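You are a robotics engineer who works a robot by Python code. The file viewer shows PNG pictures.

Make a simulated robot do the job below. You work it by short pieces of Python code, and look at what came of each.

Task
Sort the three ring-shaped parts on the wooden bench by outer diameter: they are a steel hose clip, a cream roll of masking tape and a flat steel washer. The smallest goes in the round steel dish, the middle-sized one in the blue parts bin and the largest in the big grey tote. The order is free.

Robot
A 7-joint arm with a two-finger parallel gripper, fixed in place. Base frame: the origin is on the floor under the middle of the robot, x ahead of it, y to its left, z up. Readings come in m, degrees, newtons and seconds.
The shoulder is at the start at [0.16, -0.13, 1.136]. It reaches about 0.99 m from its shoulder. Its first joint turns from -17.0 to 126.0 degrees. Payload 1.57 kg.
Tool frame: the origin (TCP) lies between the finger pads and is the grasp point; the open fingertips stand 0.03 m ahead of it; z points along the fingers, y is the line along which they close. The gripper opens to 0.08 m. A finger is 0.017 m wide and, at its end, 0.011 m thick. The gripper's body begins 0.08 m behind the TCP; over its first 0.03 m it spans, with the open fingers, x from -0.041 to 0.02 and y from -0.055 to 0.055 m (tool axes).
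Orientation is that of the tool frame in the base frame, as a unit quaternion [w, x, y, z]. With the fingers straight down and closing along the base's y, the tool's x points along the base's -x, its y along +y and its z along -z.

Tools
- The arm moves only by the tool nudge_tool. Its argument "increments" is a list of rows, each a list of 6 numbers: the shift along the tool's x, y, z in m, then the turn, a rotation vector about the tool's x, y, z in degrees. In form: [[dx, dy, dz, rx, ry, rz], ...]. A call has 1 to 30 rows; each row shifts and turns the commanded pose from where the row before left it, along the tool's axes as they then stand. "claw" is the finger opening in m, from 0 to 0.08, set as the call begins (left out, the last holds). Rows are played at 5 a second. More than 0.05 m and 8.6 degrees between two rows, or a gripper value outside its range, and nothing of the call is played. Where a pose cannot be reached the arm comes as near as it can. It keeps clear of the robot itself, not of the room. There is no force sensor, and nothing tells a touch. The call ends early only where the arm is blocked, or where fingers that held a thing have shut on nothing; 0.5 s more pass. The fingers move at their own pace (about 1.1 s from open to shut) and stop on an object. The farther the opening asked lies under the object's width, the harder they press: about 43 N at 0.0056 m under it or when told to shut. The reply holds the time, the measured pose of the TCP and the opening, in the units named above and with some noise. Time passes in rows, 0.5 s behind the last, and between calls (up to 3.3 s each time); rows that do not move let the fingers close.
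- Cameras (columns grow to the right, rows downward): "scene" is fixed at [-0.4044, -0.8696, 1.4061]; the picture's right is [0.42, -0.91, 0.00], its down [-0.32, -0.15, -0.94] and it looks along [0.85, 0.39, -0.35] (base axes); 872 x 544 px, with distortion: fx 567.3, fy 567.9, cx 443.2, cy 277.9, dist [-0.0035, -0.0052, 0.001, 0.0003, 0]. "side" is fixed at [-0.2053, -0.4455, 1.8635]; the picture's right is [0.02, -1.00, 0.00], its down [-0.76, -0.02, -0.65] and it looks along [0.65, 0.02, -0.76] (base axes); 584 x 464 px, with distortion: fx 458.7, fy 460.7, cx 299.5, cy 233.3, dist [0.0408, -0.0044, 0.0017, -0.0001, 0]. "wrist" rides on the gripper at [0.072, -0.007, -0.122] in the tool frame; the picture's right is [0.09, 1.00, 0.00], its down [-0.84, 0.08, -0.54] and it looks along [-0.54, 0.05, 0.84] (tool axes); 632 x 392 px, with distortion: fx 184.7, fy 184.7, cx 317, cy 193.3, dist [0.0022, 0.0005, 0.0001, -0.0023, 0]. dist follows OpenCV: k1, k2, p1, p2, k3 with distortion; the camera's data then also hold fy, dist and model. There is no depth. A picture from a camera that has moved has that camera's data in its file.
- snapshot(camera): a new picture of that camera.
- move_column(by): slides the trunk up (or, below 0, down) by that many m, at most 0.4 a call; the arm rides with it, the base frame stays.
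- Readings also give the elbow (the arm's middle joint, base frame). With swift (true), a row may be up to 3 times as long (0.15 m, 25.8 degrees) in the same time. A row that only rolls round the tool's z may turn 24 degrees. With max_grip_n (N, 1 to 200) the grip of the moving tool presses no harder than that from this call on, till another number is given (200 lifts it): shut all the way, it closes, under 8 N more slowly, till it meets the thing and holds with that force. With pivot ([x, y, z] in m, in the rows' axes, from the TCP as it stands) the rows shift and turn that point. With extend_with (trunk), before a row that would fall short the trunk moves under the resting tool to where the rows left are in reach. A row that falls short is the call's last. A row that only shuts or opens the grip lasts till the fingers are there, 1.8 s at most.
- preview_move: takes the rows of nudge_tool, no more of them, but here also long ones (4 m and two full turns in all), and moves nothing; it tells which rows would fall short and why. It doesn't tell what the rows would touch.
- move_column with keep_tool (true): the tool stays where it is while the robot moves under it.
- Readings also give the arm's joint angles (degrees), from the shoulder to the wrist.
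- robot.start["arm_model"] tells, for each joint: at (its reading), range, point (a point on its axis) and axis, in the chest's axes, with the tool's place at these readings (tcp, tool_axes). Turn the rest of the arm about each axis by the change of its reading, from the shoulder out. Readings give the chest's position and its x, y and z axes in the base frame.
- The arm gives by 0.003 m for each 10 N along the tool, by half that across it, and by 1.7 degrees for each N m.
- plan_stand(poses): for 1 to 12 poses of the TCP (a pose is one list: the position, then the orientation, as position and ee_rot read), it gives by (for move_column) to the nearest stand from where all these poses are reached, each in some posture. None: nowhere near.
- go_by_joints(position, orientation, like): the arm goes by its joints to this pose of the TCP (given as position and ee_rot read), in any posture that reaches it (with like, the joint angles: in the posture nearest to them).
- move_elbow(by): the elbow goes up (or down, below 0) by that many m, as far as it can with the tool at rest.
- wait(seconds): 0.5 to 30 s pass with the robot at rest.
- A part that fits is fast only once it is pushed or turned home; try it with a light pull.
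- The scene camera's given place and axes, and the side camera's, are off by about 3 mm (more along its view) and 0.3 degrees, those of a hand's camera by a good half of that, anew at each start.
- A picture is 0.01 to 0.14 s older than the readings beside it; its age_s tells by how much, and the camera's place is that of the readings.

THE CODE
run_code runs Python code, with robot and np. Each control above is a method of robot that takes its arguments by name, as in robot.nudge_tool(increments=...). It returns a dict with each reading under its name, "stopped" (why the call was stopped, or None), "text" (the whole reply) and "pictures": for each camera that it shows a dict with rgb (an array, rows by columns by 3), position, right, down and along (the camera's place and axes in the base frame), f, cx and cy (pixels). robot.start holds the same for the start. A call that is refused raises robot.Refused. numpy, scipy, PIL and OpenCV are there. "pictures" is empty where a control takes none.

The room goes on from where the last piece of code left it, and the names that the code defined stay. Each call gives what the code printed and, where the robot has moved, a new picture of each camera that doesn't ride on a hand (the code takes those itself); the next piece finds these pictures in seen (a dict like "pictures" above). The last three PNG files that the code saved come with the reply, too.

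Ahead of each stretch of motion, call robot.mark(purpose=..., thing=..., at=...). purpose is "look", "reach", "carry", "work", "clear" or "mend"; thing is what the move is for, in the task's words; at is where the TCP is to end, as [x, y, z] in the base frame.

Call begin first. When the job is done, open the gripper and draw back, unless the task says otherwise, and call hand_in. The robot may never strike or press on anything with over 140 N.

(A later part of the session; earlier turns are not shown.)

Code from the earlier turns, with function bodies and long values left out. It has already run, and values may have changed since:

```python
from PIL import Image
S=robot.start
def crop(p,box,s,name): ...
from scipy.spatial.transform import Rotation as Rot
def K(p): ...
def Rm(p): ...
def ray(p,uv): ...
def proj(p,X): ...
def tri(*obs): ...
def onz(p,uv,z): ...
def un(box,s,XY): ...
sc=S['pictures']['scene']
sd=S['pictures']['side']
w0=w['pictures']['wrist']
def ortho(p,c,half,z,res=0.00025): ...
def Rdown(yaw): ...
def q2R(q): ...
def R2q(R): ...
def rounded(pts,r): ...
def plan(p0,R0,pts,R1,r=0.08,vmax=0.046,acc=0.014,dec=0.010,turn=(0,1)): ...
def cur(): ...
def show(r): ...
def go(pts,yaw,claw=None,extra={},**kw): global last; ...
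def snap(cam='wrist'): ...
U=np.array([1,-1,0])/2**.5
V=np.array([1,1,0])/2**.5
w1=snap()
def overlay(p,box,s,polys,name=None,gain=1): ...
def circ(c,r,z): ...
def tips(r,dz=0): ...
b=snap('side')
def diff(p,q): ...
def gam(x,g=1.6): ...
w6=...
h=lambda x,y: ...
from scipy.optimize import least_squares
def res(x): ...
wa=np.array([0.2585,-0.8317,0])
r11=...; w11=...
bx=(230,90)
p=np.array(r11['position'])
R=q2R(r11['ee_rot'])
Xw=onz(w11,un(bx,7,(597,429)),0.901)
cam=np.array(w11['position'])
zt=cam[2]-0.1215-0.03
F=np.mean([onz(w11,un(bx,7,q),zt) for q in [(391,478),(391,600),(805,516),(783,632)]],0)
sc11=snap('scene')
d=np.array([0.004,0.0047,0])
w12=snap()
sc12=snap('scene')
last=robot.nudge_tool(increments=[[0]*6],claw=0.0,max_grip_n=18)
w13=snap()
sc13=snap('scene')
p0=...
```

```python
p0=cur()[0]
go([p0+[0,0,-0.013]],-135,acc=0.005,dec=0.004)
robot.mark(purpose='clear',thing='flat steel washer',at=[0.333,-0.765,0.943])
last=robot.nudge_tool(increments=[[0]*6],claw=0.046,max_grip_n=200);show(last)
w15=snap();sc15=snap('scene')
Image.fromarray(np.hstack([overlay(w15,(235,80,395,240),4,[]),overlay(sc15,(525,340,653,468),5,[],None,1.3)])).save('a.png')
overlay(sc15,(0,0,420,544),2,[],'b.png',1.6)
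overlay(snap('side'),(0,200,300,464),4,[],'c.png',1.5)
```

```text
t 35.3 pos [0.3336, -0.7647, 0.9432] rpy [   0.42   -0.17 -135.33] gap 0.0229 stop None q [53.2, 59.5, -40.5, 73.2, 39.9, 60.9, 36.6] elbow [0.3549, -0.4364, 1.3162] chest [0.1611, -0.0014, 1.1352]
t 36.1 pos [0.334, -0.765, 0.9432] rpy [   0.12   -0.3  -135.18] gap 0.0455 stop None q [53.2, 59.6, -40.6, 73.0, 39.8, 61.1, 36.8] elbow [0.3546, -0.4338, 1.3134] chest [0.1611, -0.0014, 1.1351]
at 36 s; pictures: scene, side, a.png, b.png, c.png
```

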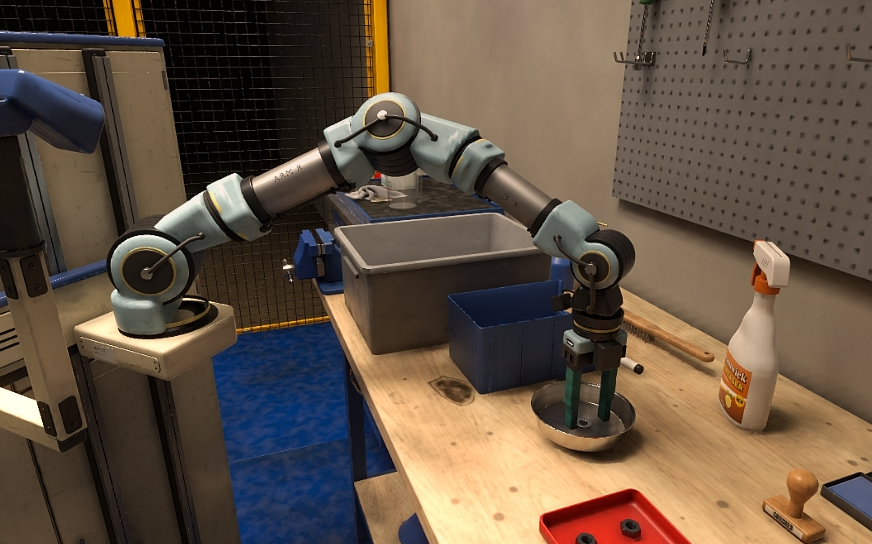

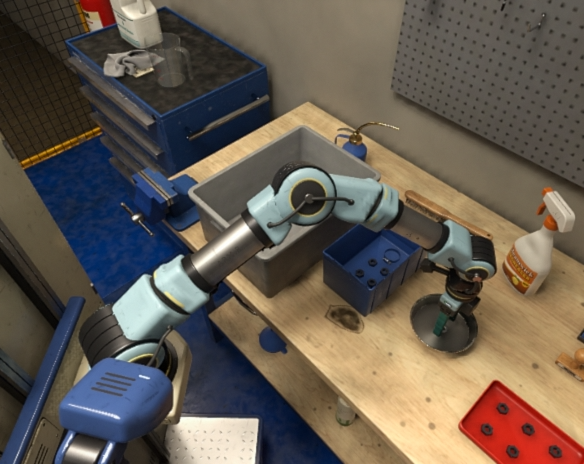

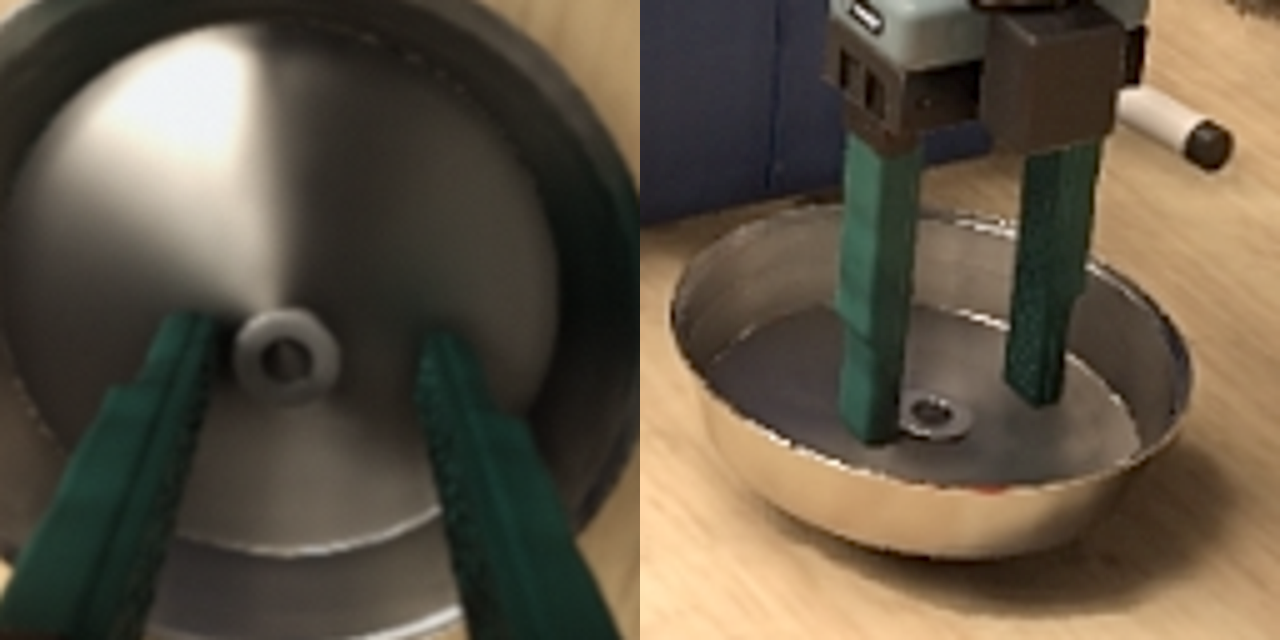

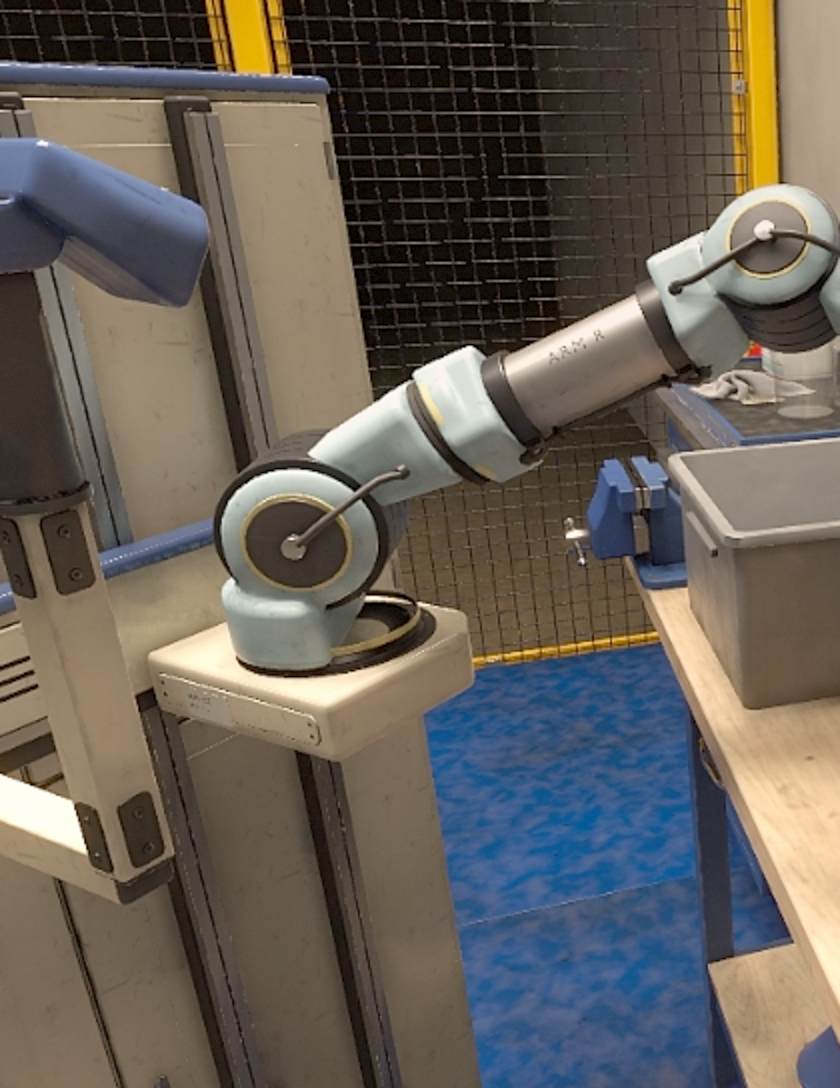

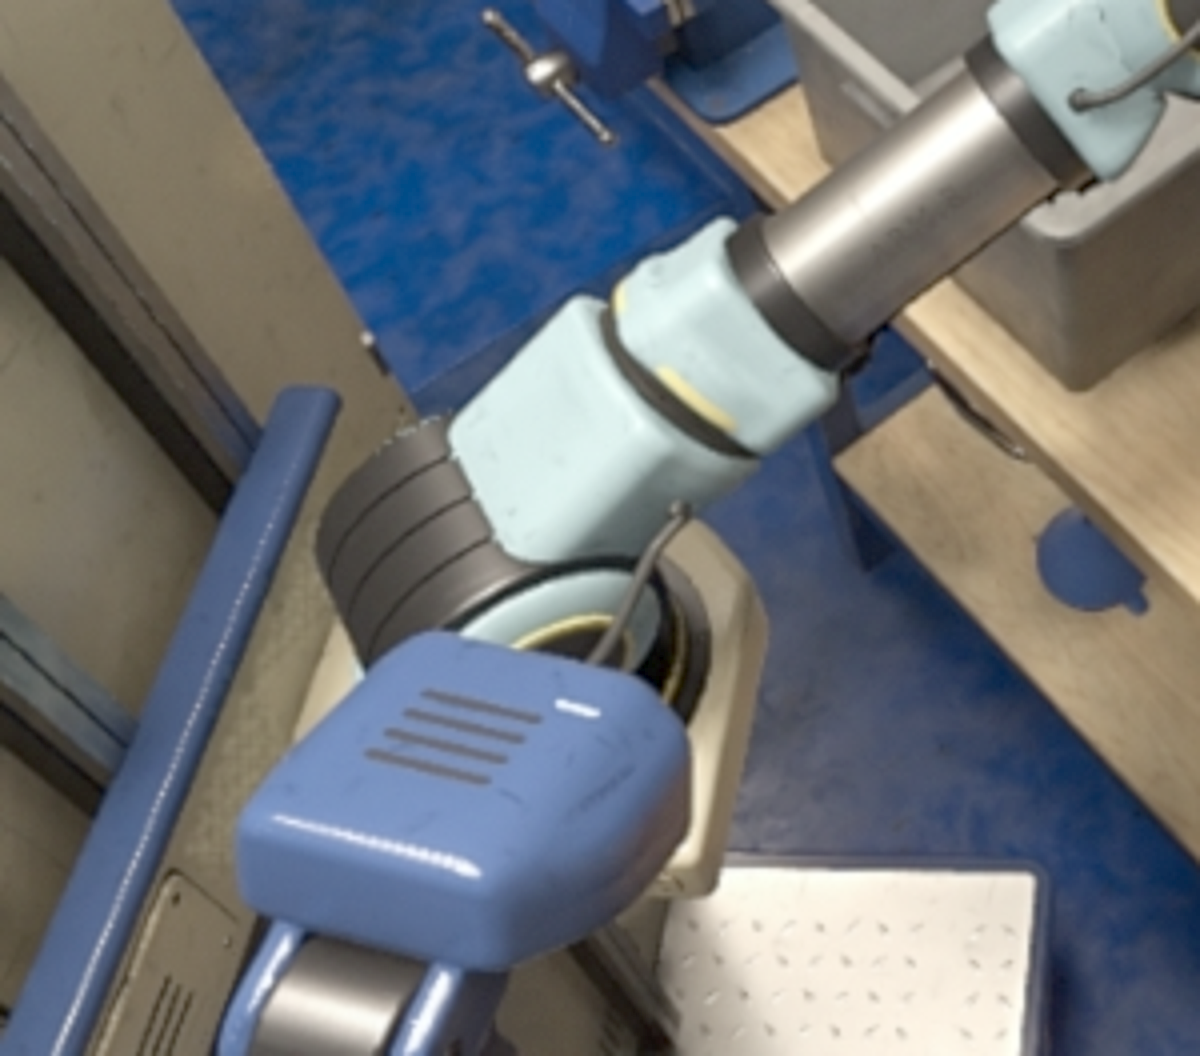

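```python
AM=S['arm_model'];q0=np.array(AM['at']);PT=np.array(AM['point']);AX=np.array(AM['axis']);RG=np.array(AM['range'])
def fk(q,H):
    R=np.eye(3);t=np.zeros(3);pts=[];axs=[]
    for i in range(7):
        pts.append(R@PT[i]+t);axs.append(R@AX[i])
        Ri=Rot.from_rotvec(AX[i]/np.linalg.norm(AX[i])*np.radians(q[i]-q0[i])).as_matrix()
        t=t+R@(PT[i]-Ri@PT[i]);R=R@Ri
    o=np.array([0.16,0,H])
    return R@np.array(AM['tcp'])+t+o,R@np.array(AM['tool_axes']).T,np.array(pts)+o,np.array(axs)
print(fk(last['joint angles'],last['chest position'][2])[0],last['position'])
print(fk([0]*7,0)[2],fk([0]*7,0)[0])
def ik(p,R,H,qs,q3=0,w3=1e-4):
    def f(q):
        a,B,_,_=fk(q,H);return np.r_[a-p,0.3*Rot.from_matrix(B@R.as_matrix().T).as_rotvec(),w3*(q[2]-q3)]
    s=least_squares(f,np.clip(qs,RG[:,0]+.01,RG[:,1]-.01),bounds=(RG[:,0],RG[:,1]));return s.x,np.linalg.norm(s.fun[:6])
# tape on the plate
outer=[un((310,0),8,q) for q in [(457,5),(447,70),(475,145),(535,175),(600,140),(650,65),(668,5)]]
inner=[un((310,0),8,q) for q in [(492,5),(490,65),(512,112),(550,127),(595,108),(630,55),(638,5)]]
def res(x): return [np.linalg.norm(onz(w6,uv,.174)[:2]-x[:2])-r for r,l in ((.056,outer),(.038,inner)) for uv in l]
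tp=least_squares(res,[.09,-.14]).x;print('tape',tp,np.round(res(tp),4))
for yaw in (-110,-20,70,160):
    R=Rdown(yaw);y=R.apply([0,1,0])
    for s in (1,-1):
        p=np.r_[tp,0.183]+s*0.047*y
        print(yaw,s,p,robot.plan_stand(poses=[[float(x) for x in list(p)+R2q(R)]])['text'])
for H in (0.6,0.65,0.7,0.75,0.8,0.9):
    q,e=ik(np.r_[tp,0.183]+0.047*np.array([-.34,-.94,0]),Rdown(-110),H,[110,100,0,130,0,-50,0]);print(H,q.round(1),round(e,4),fk(q,H)[2][3])
# carriage and head
print('plate corner',tri((sc15,h(335,712)),(b,un((0,200),4,(700,870)))))
for uv in [(150,655),(335,712),(468,615)]: print('plate',onz(sc15,h(*uv),1.135-.105))
print('head front',tri((sc15,h(200,215)),(b,un((0,200),4,(690,740)))))
```

```text
[ 0.3338 -0.7651  0.9441] [0.334, -0.765, 0.9432]
[[ 0.1597 -0.1303 -0.0996]
 [ 0.1597 -0.1303  0.0004]
 [ 0.1597 -0.1303  0.1212]
 [ 0.1986 -0.1304  0.4032]
 [ 0.1595 -0.1304  0.5175]
 [ 0.1595 -0.1305  0.7604]
 [ 0.1595 -0.1305  0.8304]] [ 0.1594 -0.1306  0.9854]
tape [ 0.0913 -0.1427] [-0.0009  0.0025  0.0024  0.001  -0.0036 -0.0034 -0.     -0.0008 -0.0014
 -0.0006 -0.0001  0.0013  0.0027  0.0026]
-110 1 [ 0.1355 -0.1588  0.183 ] by: None
-110 -1 [ 0.0471 -0.1266  0.183 ] by: None
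-20 1 [ 0.1074 -0.0985  0.183 ] by: None
-20 -1 [ 0.0752 -0.1868  0.183 ] by: None
70 1 [ 0.0471 -0.1266  0.183 ] by: None
70 -1 [ 0.1355 -0.1588  0.183 ] by: None
160 1 [ 0.0752 -0.1868  0.183 ] by: None
160 -1 [ 0.1074 -0.0985  0.183 ] by: None
0.6 [124.   84.9 -13.  147.  -20.2 -48.1  -2.7] 0.0708 [-0.0738 -0.4609  0.598 ]
0.65 [124.   92.8  -9.8 147.  -12.2 -58.8  -7.4] 0.0298 [-0.0697 -0.4586  0.5919]
0.7 [124.   98.2  -7.9 144.4  -8.8 -63.   -8.8] 0.0 [-0.0646 -0.4533  0.6045]
0.75 [124.  103.4  -7.  136.4  -7.9 -60.2  -8.4] 0.0 [-0.0583 -0.445   0.6193]
0.8 [124.  108.4  -6.4 128.   -7.2 -56.8  -8. ] 0.0 [-0.0507 -0.4345  0.636 ]
0.9 [124.  118.7  -5.7 109.7  -6.6 -48.7  -6.9] 0.0 [-0.0306 -0.4056  0.6728]
plate corner (array([ 0.0779, -0.218 ,  1.0237]), [0.0032, 0.0032])
plate [ 0.0798 -0.0228  1.03  ]
plate [ 0.0731 -0.2297  1.03  ]
plate [ 0.2412 -0.1904  1.03  ]
head front (array([-0.0045, -0.3009,  1.3678]), [0.0011, 0.0011])
at 36 s; pictures: scene, side
```

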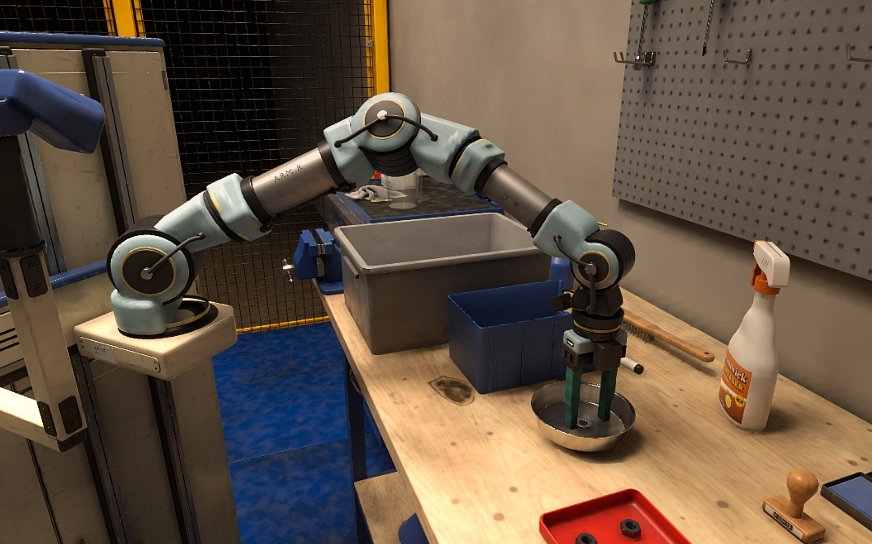

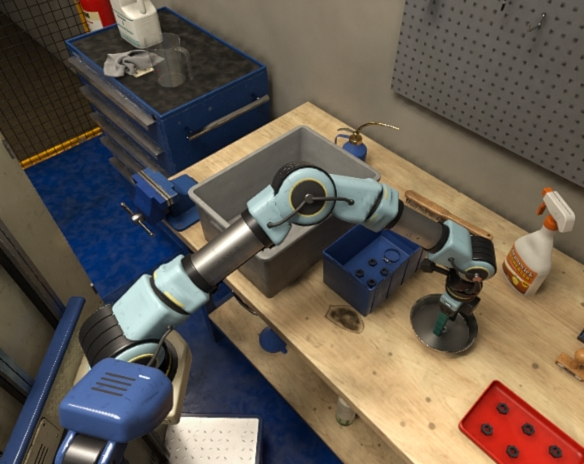

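```python
import time
def ps(p,R): return robot.plan_stand(poses=[[float(x) for x in list(p)+R2q(R)]])['text']
t0=time.time()
for xy in [(0.075,-0.187),(0.05,-0.45)]:
    for z in (0.183,0.19,0.2,0.21,0.23,0.26,0.3,0.4):
        print(xy,z,ps(list(xy)+[z],Rdown(-20)),round(time.time()-t0,1))
```

```text
(0.075, -0.187) 0.183 by: None 0.1
(0.075, -0.187) 0.19 by: None 0.3
(0.075, -0.187) 0.2 by: -0.3 0.4
(0.075, -0.187) 0.21 by: -0.3 0.6
(0.075, -0.187) 0.23 by: -0.3 0.7
(0.075, -0.187) 0.26 by: -0.3 0.8
(0.075, -0.187) 0.3 by: -0.2 0.9
(0.075, -0.187) 0.4 by: -0.1 1.1
(0.05, -0.45) 0.183 by: -0.3 1.2
(0.05, -0.45) 0.19 by: -0.3 1.3
(0.05, -0.45) 0.2 by: -0.2 1.4
(0.05, -0.45) 0.21 by: -0.2 1.6
(0.05, -0.45) 0.23 by: -0.2 1.7
(0.05, -0.45) 0.26 by: -0.2 1.8
(0.05, -0.45) 0.3 by: -0.1 1.9
(0.05, -0.45) 0.4 by: 0.0 2.1
at 36 s; pictures: scene, side
```

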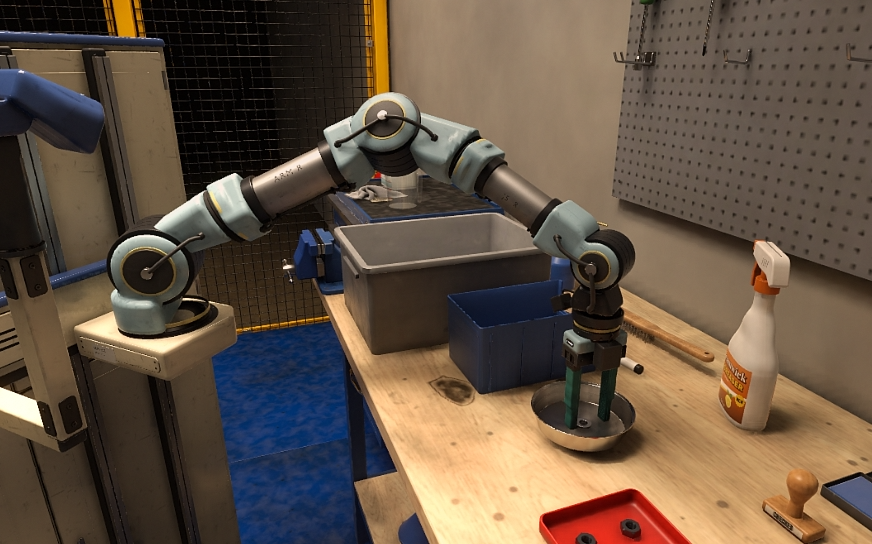

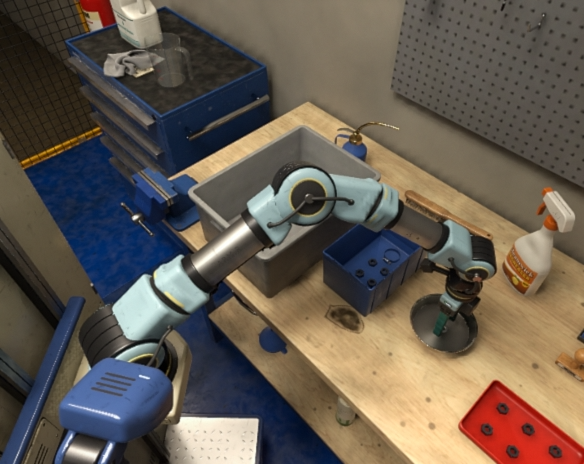

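```python
for xy in [(0.075,-0.187),(0.1,-0.25),(0.1355,-0.1588)]:
    print(xy,[(round(z,3),ps(list(xy)+[z],Rdown(-110))[4:]) for z in np.arange(0.188,0.204,0.001)])
# margin at the plate's side
print([(round(y,3),ps([0.1,y,0.15],Rdown(-90))[4:]) for y in np.arange(-0.29,-0.36,-0.004)])
print(np.round([tri((w6,h(762,176)),(b,un((150,190),4,(436,913))))[0],tri((w1,h(748,149)),(b,un((150,190),4,(436,913))))[0],tri((w1,h(748,149)),(w0,h(546,145)))[0],tri((w6,h(762,176)),(w0,h(546,145)))[0]],3))
def res(x): return [np.linalg.norm(onz(w6,uv,x[2])[:2]-x[:2])-r for r,l in ((.056,outer),(.038,inner)) for uv in l]
print(least_squares(res,[.09,-.14,.17]).x)
for z in (0,0.3,0.6,0.9):
    print(z,[ (onz(w6,h(*q),z)@np.array([U,V]).T).round(2) for q in [(305,0),(350,165)]])
print('rack',tri((w6,h(283,131)),(w1,h(175,92))))
Image.fromarray(np.hstack([ortho(w6,(0,-0.6),0.9,0.0,0.003),ortho(w1,(0,-0.6),0.9,0.0,0.003)])).save('a.png')
Image.fromarray(w15['rgb']).resize((1264,784),Image.BICUBIC).save('b.png')
```

```text
(0.075, -0.187) [(np.float64(0.188), 'None'), (np.float64(0.189), 'None'), (np.float64(0.19), 'None'), (np.float64(0.191), 'None'), (np.float64(0.192), 'None'), (np.float64(0.193), 'None'), (np.float64(0.194), '-0.3'), (np.float64(0.195), '-0.3'), (np.float64(0.196), '-0.3'), (np.float64(0.197), '-0.3'), (np.float64(0.198), '-0.3'), (np.float64(0.199), '-0.3'), (np.float64(0.2), '-0.3'), (np.float64(0.201), '-0.3'), (np.float64(0.202), '-0.3'), (np.float64(0.203), '-0.3')]
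(0.1, -0.25) [(np.float64(0.188), 'None'), (np.float64(0.189), 'None'), (np.float64(0.19), 'None'), (np.float64(0.191), 'None'), (np.float64(0.192), 'None'), (np.float64(0.193), 'None'), (np.float64(0.194), '-0.3'), (np.float64(0.195), '-0.3'), (np.float64(0.196), '-0.3'), (np.float64(0.197), '-0.3'), (np.float64(0.198), '-0.3'), (np.float64(0.199), '-0.3'), (np.float64(0.2), '-0.3'), (np.float64(0.201), '-0.3'), (np.float64(0.202), '-0.3'), (np.float64(0.203), '-0.3')]
(0.1355, -0.1588) [(np.float64(0.188), 'None'), (np.float64(0.189), 'None'), (np.float64(0.19), 'None'), (np.float64(0.191), 'None'), (np.float64(0.192), 'None'), (np.float64(0.193), '-0.4'), (np.float64(0.194), '-0.4'), (np.float64(0.195), '-0.4'), (np.float64(0.196), '-0.4'), (np.float64(0.197), '-0.4'), (np.float64(0.198), '-0.4'), (np.float64(0.199), '-0.4'), (np.float64(0.2), '-0.4'), (np.float64(0.201), '-0.4'), (np.float64(0.202), '-0.4'), (np.float64(0.203), '-0.4')]
[(np.float64(-0.29), 'None'), (np.float64(-0.294), 'None'), (np.float64(-0.298), 'None'), (np.float64(-0.302), 'None'), (np.float64(-0.306), 'None'), (np.float64(-0.31), 'None'), (np.float64(-0.314), '-0.3'), (np.float64(-0.318), '-0.3'), (np.float64(-0.322), '-0.3'), (np.float64(-0.326), '-0.3'), (np.float64(-0.33), '-0.3'), (np.float64(-0.334), '-0.3'), (np.float64(-0.338), '-0.3'), (np.float64(-0.342), '-0.3'), (np.float64(-0.346), '-0.3'), (np.float64(-0.35), '-0.3'), (np.float64(-0.354), '-0.3'), (np.float64(-0.358), '-0.3')]
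[[ 0.38  -0.28   0.12 ]
 [ 0.382 -0.28   0.114]
 [ 0.374 -0.288  0.155]
 [ 0.373 -0.287  0.154]]
[ 0.0912 -0.1441  0.1788]
0 [array([ 0.22, -1.08]), array([ 0.56, -1.09])]
0.3 [array([ 0.27, -0.89]), array([ 0.53, -0.89])]
0.6 [array([ 0.32, -0.7 ]), array([ 0.5, -0.7])]
0.9 [array([ 0.38, -0.5 ]), array([ 0.47, -0.51])]
rack (array([-0.4972, -1.1867,  0.0717]), [0.0002, 0.0002])
at 36 s; pictures: scene, side, a.png, b.png
```

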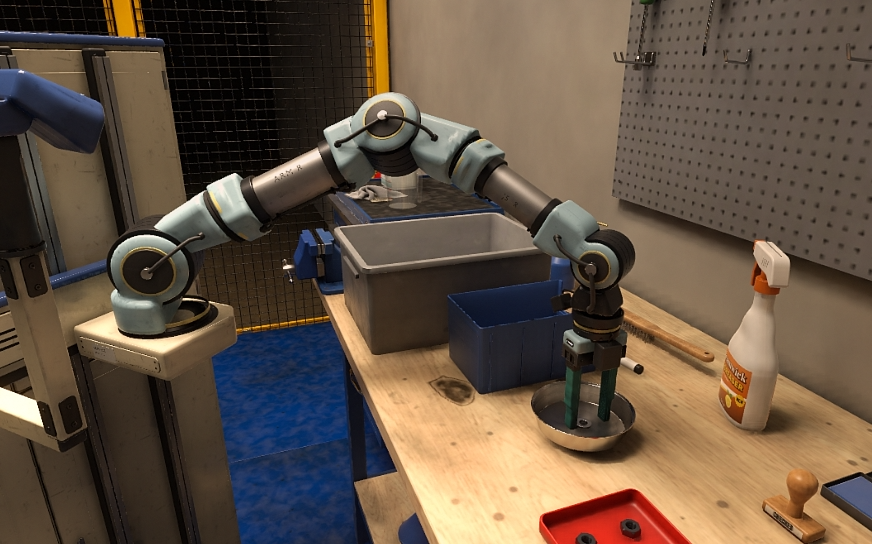

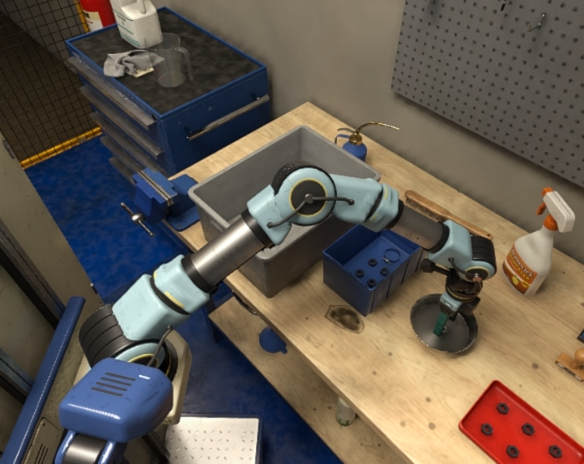

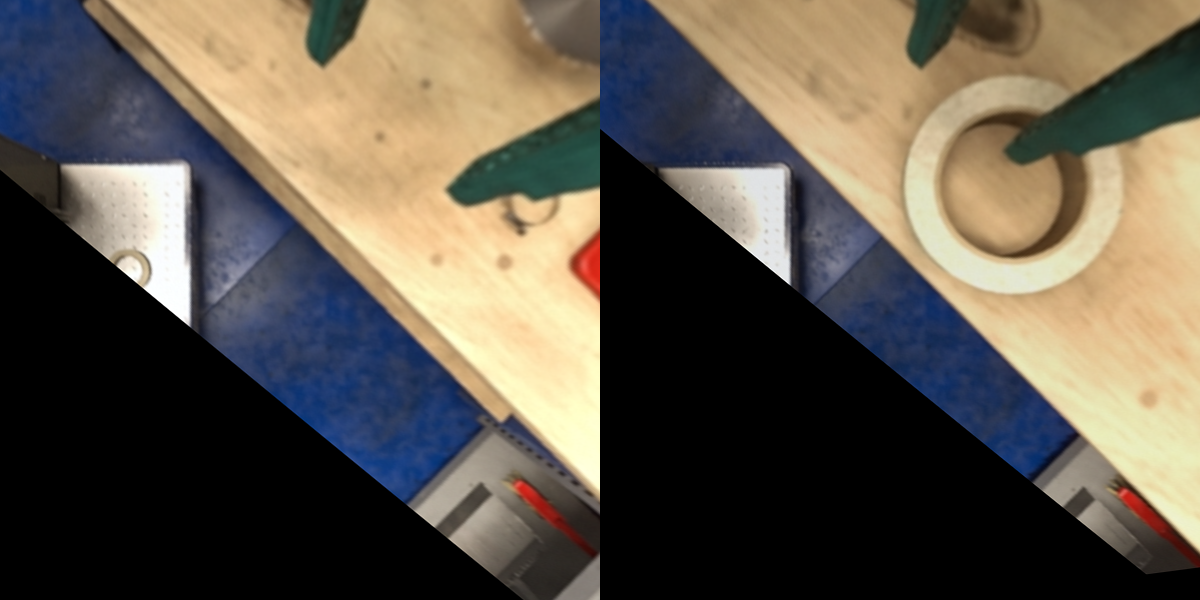

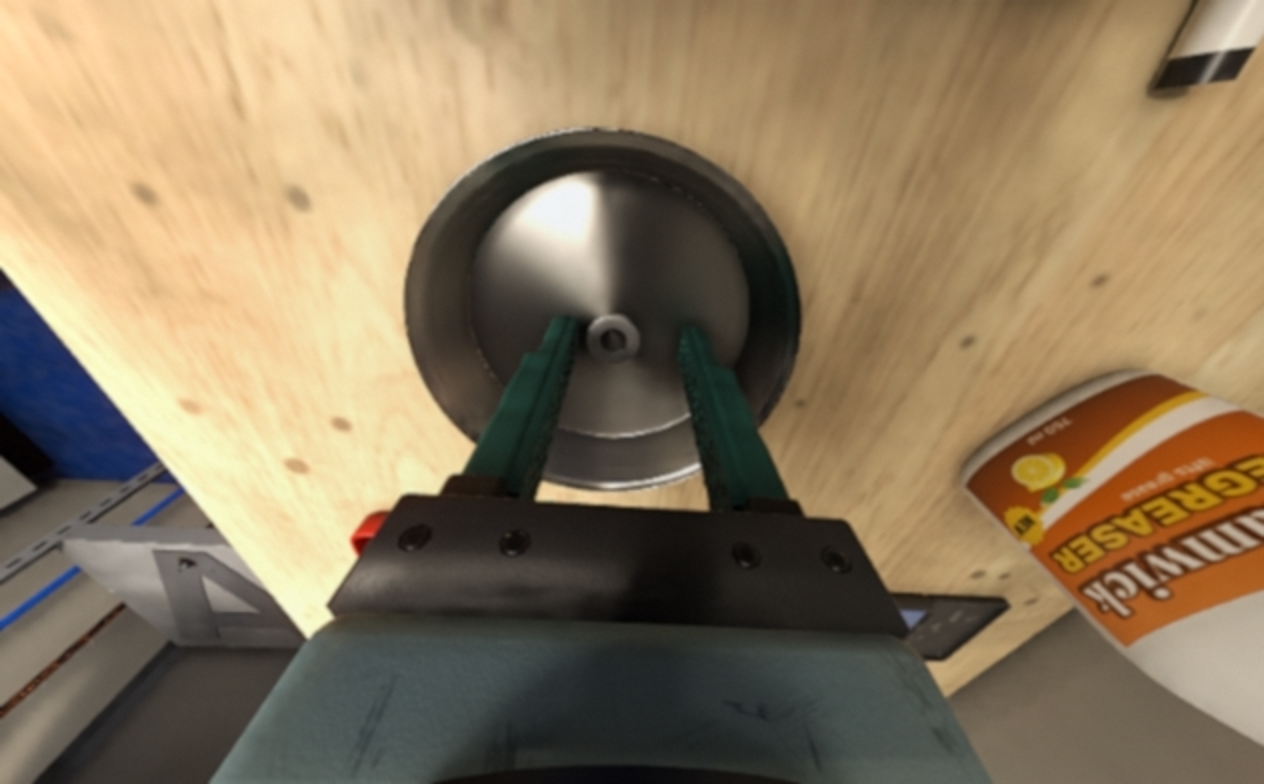

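```python
p0=cur()[0]
pts=[(p0[0],p0[1],1.07),(0.0,-0.53,1.04)]
kw=dict(r=0.07,turn=(0.25,1))
rows,Ps=plan(*cur(),pts,Rdown(-116),**kw);print(len(rows))
pr=robot.preview_move(increments=rows);print(pr['text'])
if pr['text'].startswith('every'):
    robot.mark(purpose='mend',thing='cream roll of masking tape',at=[0.0,-0.53,1.04])
    go(pts,-116,**kw)
    w16=snap();r16=last
    Image.fromarray(gam(w16['rgb'],1.2)).resize((1264,784),Image.BICUBIC).save('a.png')
```

```text
15
every row is in reach
t 39.6 pos [-0.0009, -0.5302, 1.0381] rpy [   0.41    0.01 -116.15] gap 0.0458 stop None q [73.0, 25.2, -47.6, 120.2, 26.7, 45.6, -21.0] elbow [0.1893, -0.3247, 1.4881] chest [0.1608, -0.0012, 1.1347]
at 40 s; pictures: scene, side, a.png
```

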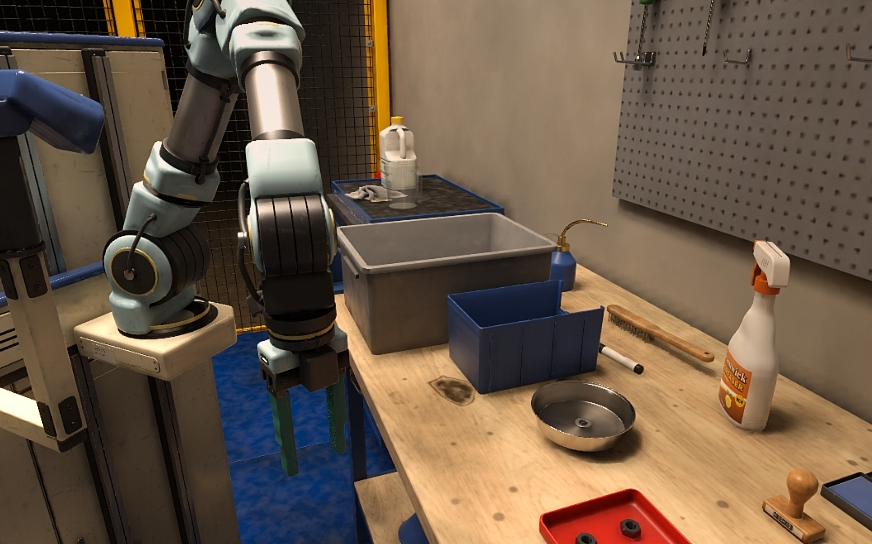

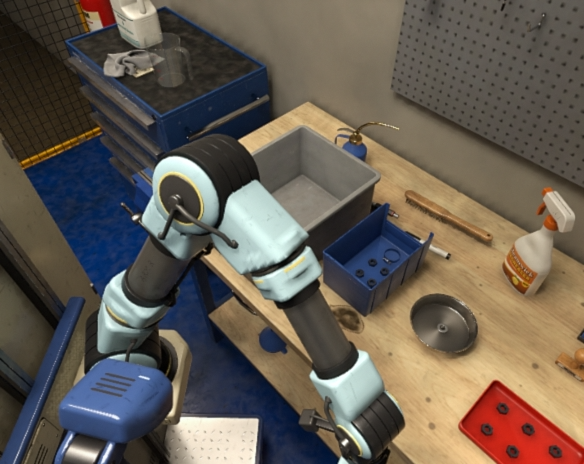

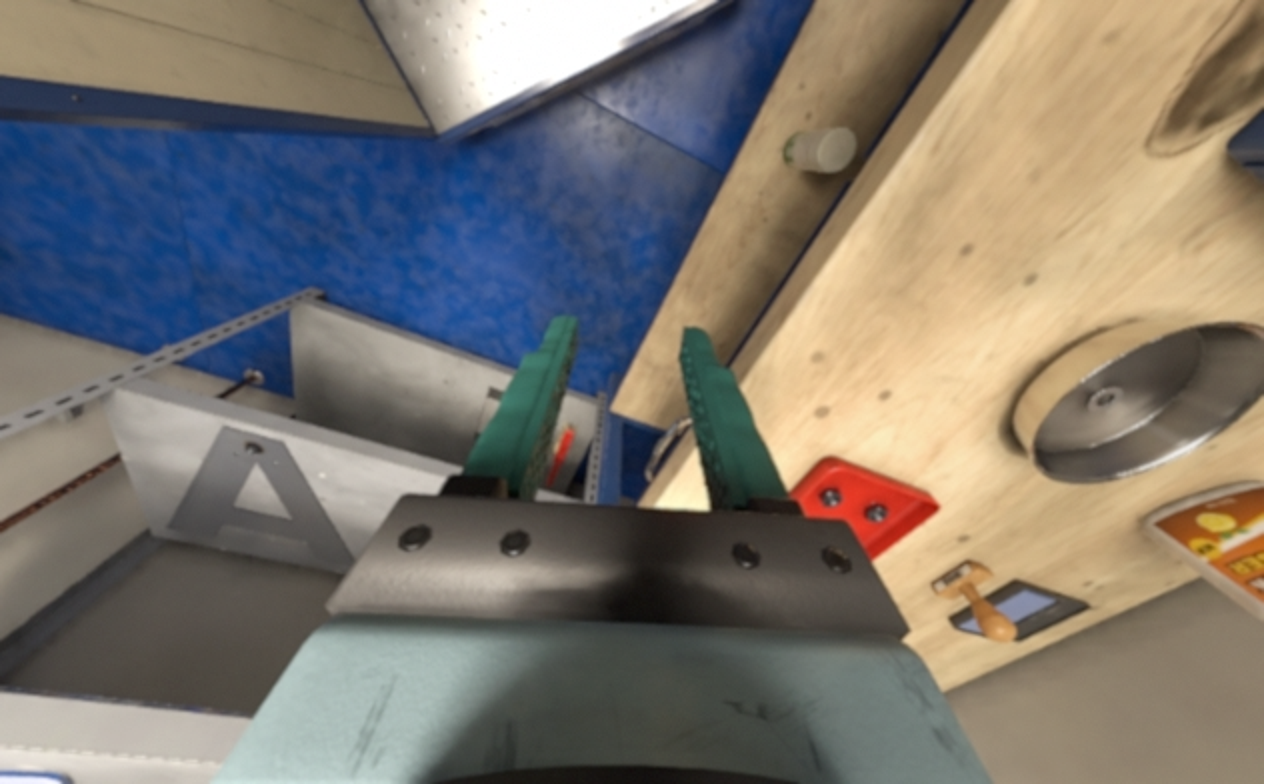

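```python
tp=np.array([0.0912,-0.1435]);YAW=-116
gt=np.r_[tp,0]+0.047*Rdown(YAW).apply([0,1,0]);print(gt)
pB=np.r_[gt[:2],0.62]
qB,e=ik(pB,Rdown(YAW),1.135,[116,100,0,140,0,-60,0]);print(qB,e)
qA=np.array(last['joint angles'])
def sim(qa,qb,H):
    a0=fk(qa,H)[0];a1=fk(qb,H)[0];dn=(a1-a0)/np.linalg.norm(a1-a0)
    for t in np.linspace(0,1,11):
        q=qa+(qb-qa)*t;a,B,pts,_=fk(q,H)
        print(round(t,1),'tcp',a.round(3),'U',round(a@U,3),'dev',round(np.linalg.norm(np.cross(a-a0,dn)),3),'tilt',round(np.degrees(np.arccos(-B[2,2])),1),'elbow U,z',round(pts[3]@U,3),round(pts[3][2],3),'wrist',pts[5].round(3))
sim(qA,qB,1.135)
print('mast foot',[onz(sc15,h(140,880),z) for z in (1.0,1.03,1.06,1.09)])
```

```text
[ 0.1334 -0.1641  0.    ]
[124.     106.6544  -0.626  147.      -0.6191 -73.6701  -7.6479] 0.00044500881718091115
0.0 tcp [-0.    -0.529  1.037] U 0.373 dev 0.0 tilt 0.4 elbow U,z 0.364 1.489 wrist [-0.002 -0.529  1.262]
0.1 tcp [-0.039 -0.511  0.97 ] U 0.334 dev 0.061 tilt 9.0 elbow U,z 0.396 1.456 wrist [-0.007 -0.527  1.192]
0.2 tcp [-0.071 -0.483  0.906] U 0.291 dev 0.112 tilt 16.5 elbow U,z 0.418 1.417 wrist [-0.014 -0.511  1.122]
0.3 tcp [-0.094 -0.445  0.846] U 0.248 dev 0.152 tilt 21.9 elbow U,z 0.429 1.371 wrist [-0.02  -0.483  1.054]
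0.4 tcp [-0.104 -0.401  0.789] U 0.21 dev 0.178 tilt 24.8 elbow U,z 0.429 1.321 wrist [-0.02  -0.444  0.993]
0.5 tcp [-0.099 -0.352  0.737] U 0.179 dev 0.188 tilt 25.3 elbow U,z 0.42 1.267 wrist [-0.014 -0.397  0.94 ]
0.6 tcp [-0.078 -0.302  0.691] U 0.158 dev 0.181 tilt 23.4 elbow U,z 0.401 1.21 wrist [ 0.    -0.345  0.897]
0.7 tcp [-0.041 -0.254  0.654] U 0.151 dev 0.156 tilt 19.5 elbow U,z 0.375 1.152 wrist [ 0.024 -0.292  0.866]
0.8 tcp [ 0.01  -0.213  0.629] U 0.157 dev 0.115 tilt 13.9 elbow U,z 0.344 1.094 wrist [ 0.055 -0.243  0.847]
0.9 tcp [ 0.07  -0.182  0.617] U 0.178 dev 0.061 tilt 7.2 elbow U,z 0.31 1.037 wrist [ 0.092 -0.199  0.84 ]
code26:11: RuntimeWarning: invalid value encountered in arccos
  print(round(t,1),'tcp',a.round(3),'U',round(a@U,3),'dev',round(np.linalg.norm(np.cross(a-a0,dn)),3),'tilt',round(np.degrees(np.arccos(-B[2,2])),1),'elbow U,z',round(pts[3]@U,3),round(pts[3][2],3),'wrist',pts[5].round(3))
1.0 tcp [ 0.133 -0.164  0.62 ] U 0.21 dev 0.0 tilt nan elbow U,z 0.276 0.982 wrist [ 0.133 -0.164  0.845]
mast foot [array([-0.0835, -0.2448,  1.    ]), array([-0.1072, -0.2909,  1.03  ]), array([-0.1309, -0.3371,  1.06  ]), array([-0.1546, -0.3833,  1.09  ])]
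at 40 s; pictures: none, as the robot has not moved
```

```python
YAW=-20
gt=np.r_[tp,0]-0.047*Rdown(YAW).apply([0,1,0]);print(gt)
pB=np.r_[gt[:2],0.58]
qB,e=ik(pB,Rdown(YAW),1.135,[116,100,0,140,0,-60,-100],q3=-10);print(qB,e)
sim(qA,qB,1.135)
print(ik(np.r_[gt[:2],0.194],Rdown(YAW),0.795,qB,q3=-9))
print(ps(pB,Rdown(YAW)),ps(pB-[0,0,.05],Rdown(YAW)),ps(pB-[0,0,.08],Rdown(YAW)))
```

```text
[ 0.0751 -0.1877  0.    ]
[114.637  103.4374  -9.9958 138.3464 -10.9661 -62.4404 -87.1668] 1.695733857339593e-08
0.0 tcp [-0.    -0.529  1.037] U 0.373 dev 0.0 tilt 0.4 elbow U,z 0.364 1.489 wrist [-0.002 -0.529  1.262]
0.1 tcp [-0.04  -0.516  0.977] U 0.337 dev 0.053 tilt 9.3 elbow U,z 0.397 1.458 wrist [-0.007 -0.531  1.199]
0.2 tcp [-0.074 -0.495  0.92 ] U 0.298 dev 0.098 tilt 17.2 elbow U,z 0.421 1.42 wrist [-0.013 -0.522  1.135]
0.3 tcp [-0.1   -0.468  0.864] U 0.26 dev 0.134 tilt 22.9 elbow U,z 0.436 1.378 wrist [-0.02  -0.503  1.072]
0.4 tcp [-0.116 -0.434  0.809] U 0.225 dev 0.158 tilt 26.2 elbow U,z 0.442 1.33 wrist [-0.025 -0.473  1.011]
0.5 tcp [-0.119 -0.396  0.756] U 0.196 dev 0.17 tilt 27.0 elbow U,z 0.44 1.279 wrist [-0.025 -0.434  0.956]
0.6 tcp [-0.108 -0.353  0.704] U 0.173 dev 0.166 tilt 25.2 elbow U,z 0.429 1.225 wrist [-0.019 -0.389  0.908]
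0.7 tcp [-0.082 -0.308  0.658] U 0.16 dev 0.147 tilt 21.2 elbow U,z 0.412 1.17 wrist [-0.006 -0.338  0.868]
0.8 tcp [-0.041 -0.263  0.62 ] U 0.157 dev 0.111 tilt 15.3 elbow U,z 0.389 1.114 wrist [ 0.014 -0.286  0.837]
0.9 tcp [ 0.013 -0.222  0.593] U 0.166 dev 0.061 tilt 8.1 elbow U,z 0.362 1.058 wrist [ 0.041 -0.235  0.816]
1.0 tcp [ 0.075 -0.188  0.58 ] U 0.186 dev 0.0 tilt nan elbow U,z 0.332 1.004 wrist [ 0.075 -0.188  0.805]
(array([115.04  , 107.9095,  -9.    , 130.7237,  -9.9626, -59.2474,
       -87.1184]), np.float64(7.728634177001166e-09))
by: 0.0 by: 0.0 by: 0.0
at 40 s; pictures: scene, side
```

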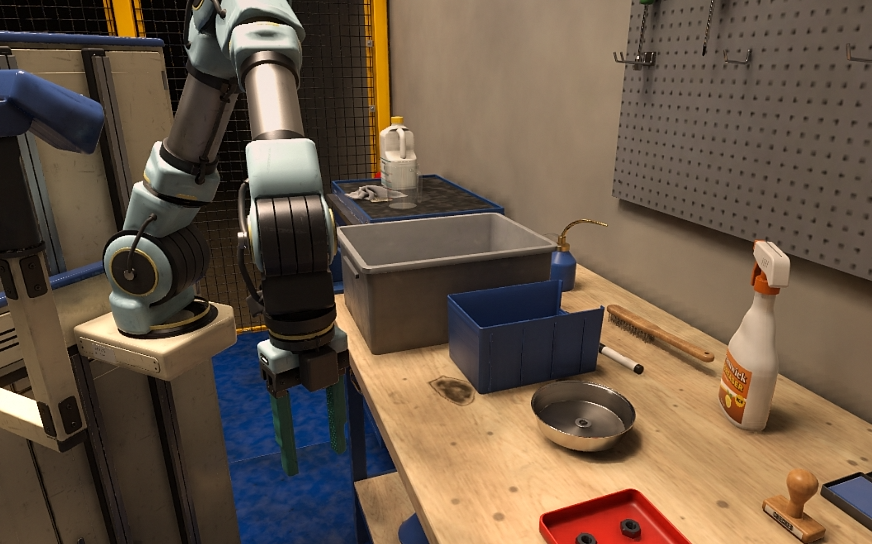

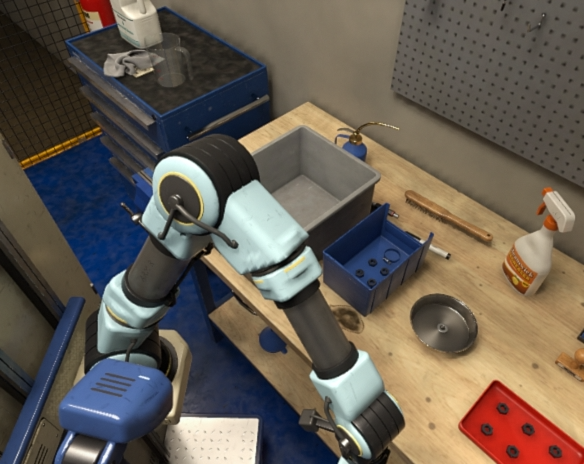

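```python
robot.mark(purpose='mend',thing='cream roll of masking tape',at=[float(gt[0]),float(gt[1]),0.196])
try:
    last=robot.go_by_joints(position=[float(x) for x in pB],orientation=[float(x) for x in R2q(Rdown(YAW))],like=[float(x) for x in qB]);show(last);print(last['text'])
    w17=snap();r17=last
    overlay(w17,(0,0,632,392),2,[circ(tp,.056,.177)],'a.png')
except robot.Refused as e: print('refused',e)
```

```text
t 43.5 pos [0.0761, -0.1889, 0.5802] rpy [  0.02  -0.11 -19.81] gap 0.0458 stop None q [114.8, 103.3, -10.0, 138.3, -11.0, -62.3, -87.6] elbow [-0.0065, -0.4721, 1.0055] chest [0.1607, -0.0011, 1.1352]
t: 43.5
position: [0.0761, -0.1889, 0.5802]
ee_rot: [0.001, 0.172, 0.985, 0.0]
finger_gap: 0.0458
joint angles: [114.8, 103.3, -10.0, 138.3, -11.0, -62.3, -87.6]
elbow: [-0.0065, -0.4721, 1.0055]
trunk travel left (down, up): [-0.711, 0.079]
chest position: [0.1607, -0.0011, 1.1352]
chest axes: [[1.0, 0.0, 0.0], [0.0, 1.0, 0.0002], [0.0, -0.0002, 1.0]]
at 43 s; pictures: scene, side, a.png
```

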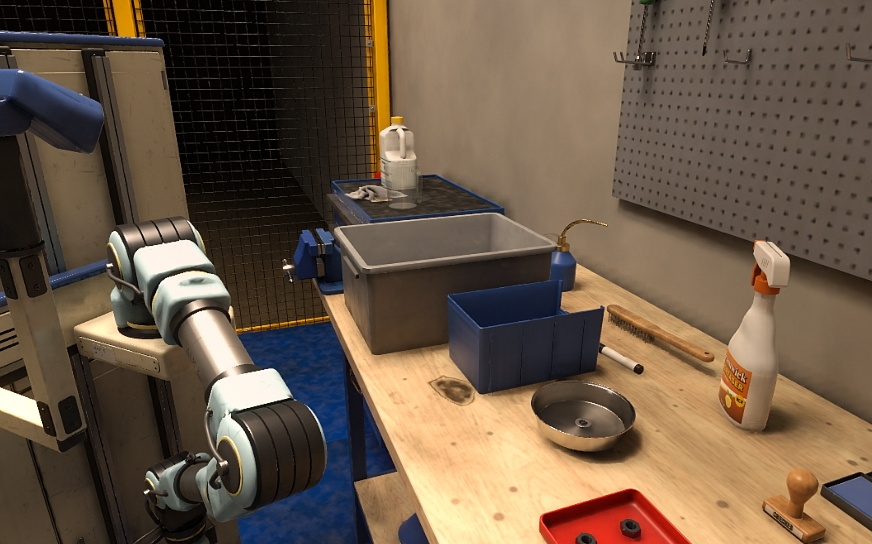

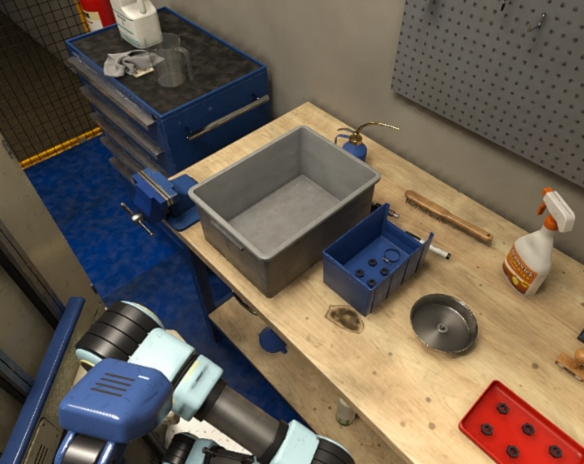

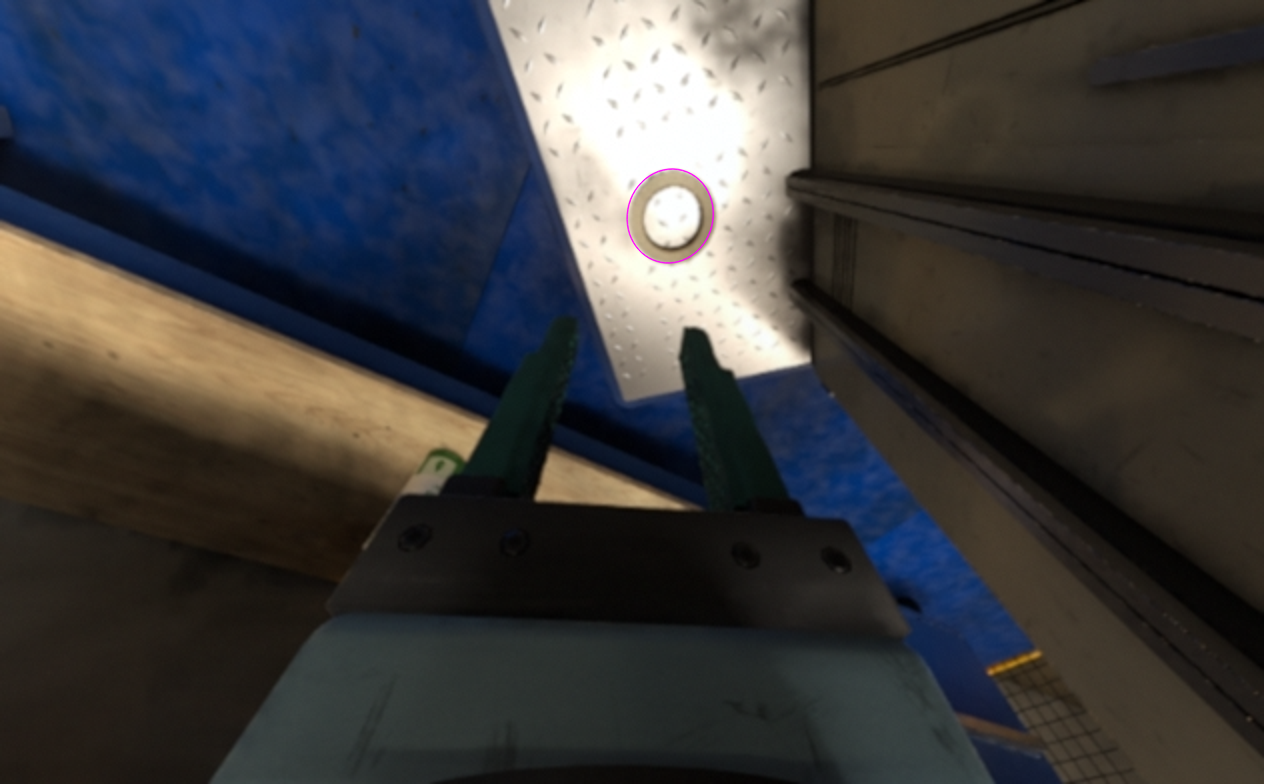

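```python
last=robot.move_column(by=-0.35);show(last)
w18=snap();r18=last
overlay(w18,(250,60,450,240),6,[circ(tp,.056,.177),circ(tp,.038,.177)]+tips(r18),'a.png')
for dz in (0.030,0.034,0.036,0.038,0.04,0.044,0.05): print(dz,robot.preview_move(increments=[[0,0,dz,0,0,0]])['text'])
```

```text
t 48.0 pos [0.0741, -0.1876, 0.2302] rpy [  0.13  -0.09 -19.81] gap 0.0458 stop None q [115.0, 103.1, -10.0, 138.5, -11.1, -62.2, -87.6] elbow [-0.0088, -0.4725, 0.658] chest [0.1592, -0.0006, 0.7847]
0.03 every row is in reach
0.034 every row is in reach
0.036 every row is in reach
0.038 every row is in reach
0.04 would fall short: row 1 (row 1: the arm would meet the robot's body; short by 0.004 m and 0.0 degrees; no clear posture reaches the last pose from here; with extend_with the robot looks for a place from which the rows are in reach)
0.044 would fall short: row 1 (row 1: the arm would meet the robot's body; short by 0.007 m and 0.0 degrees; no clear posture reaches the last pose from here; with extend_with the robot looks for a place from which the rows are in reach)
0.05 would fall short: row 1 (row 1: the arm would meet the robot's body; short by 0.014 m and 0.0 degrees; no clear posture reaches the last pose from here; with extend_with the robot looks for a place from which the rows are in reach)
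at 48 s; pictures: scene, side, a.png
```

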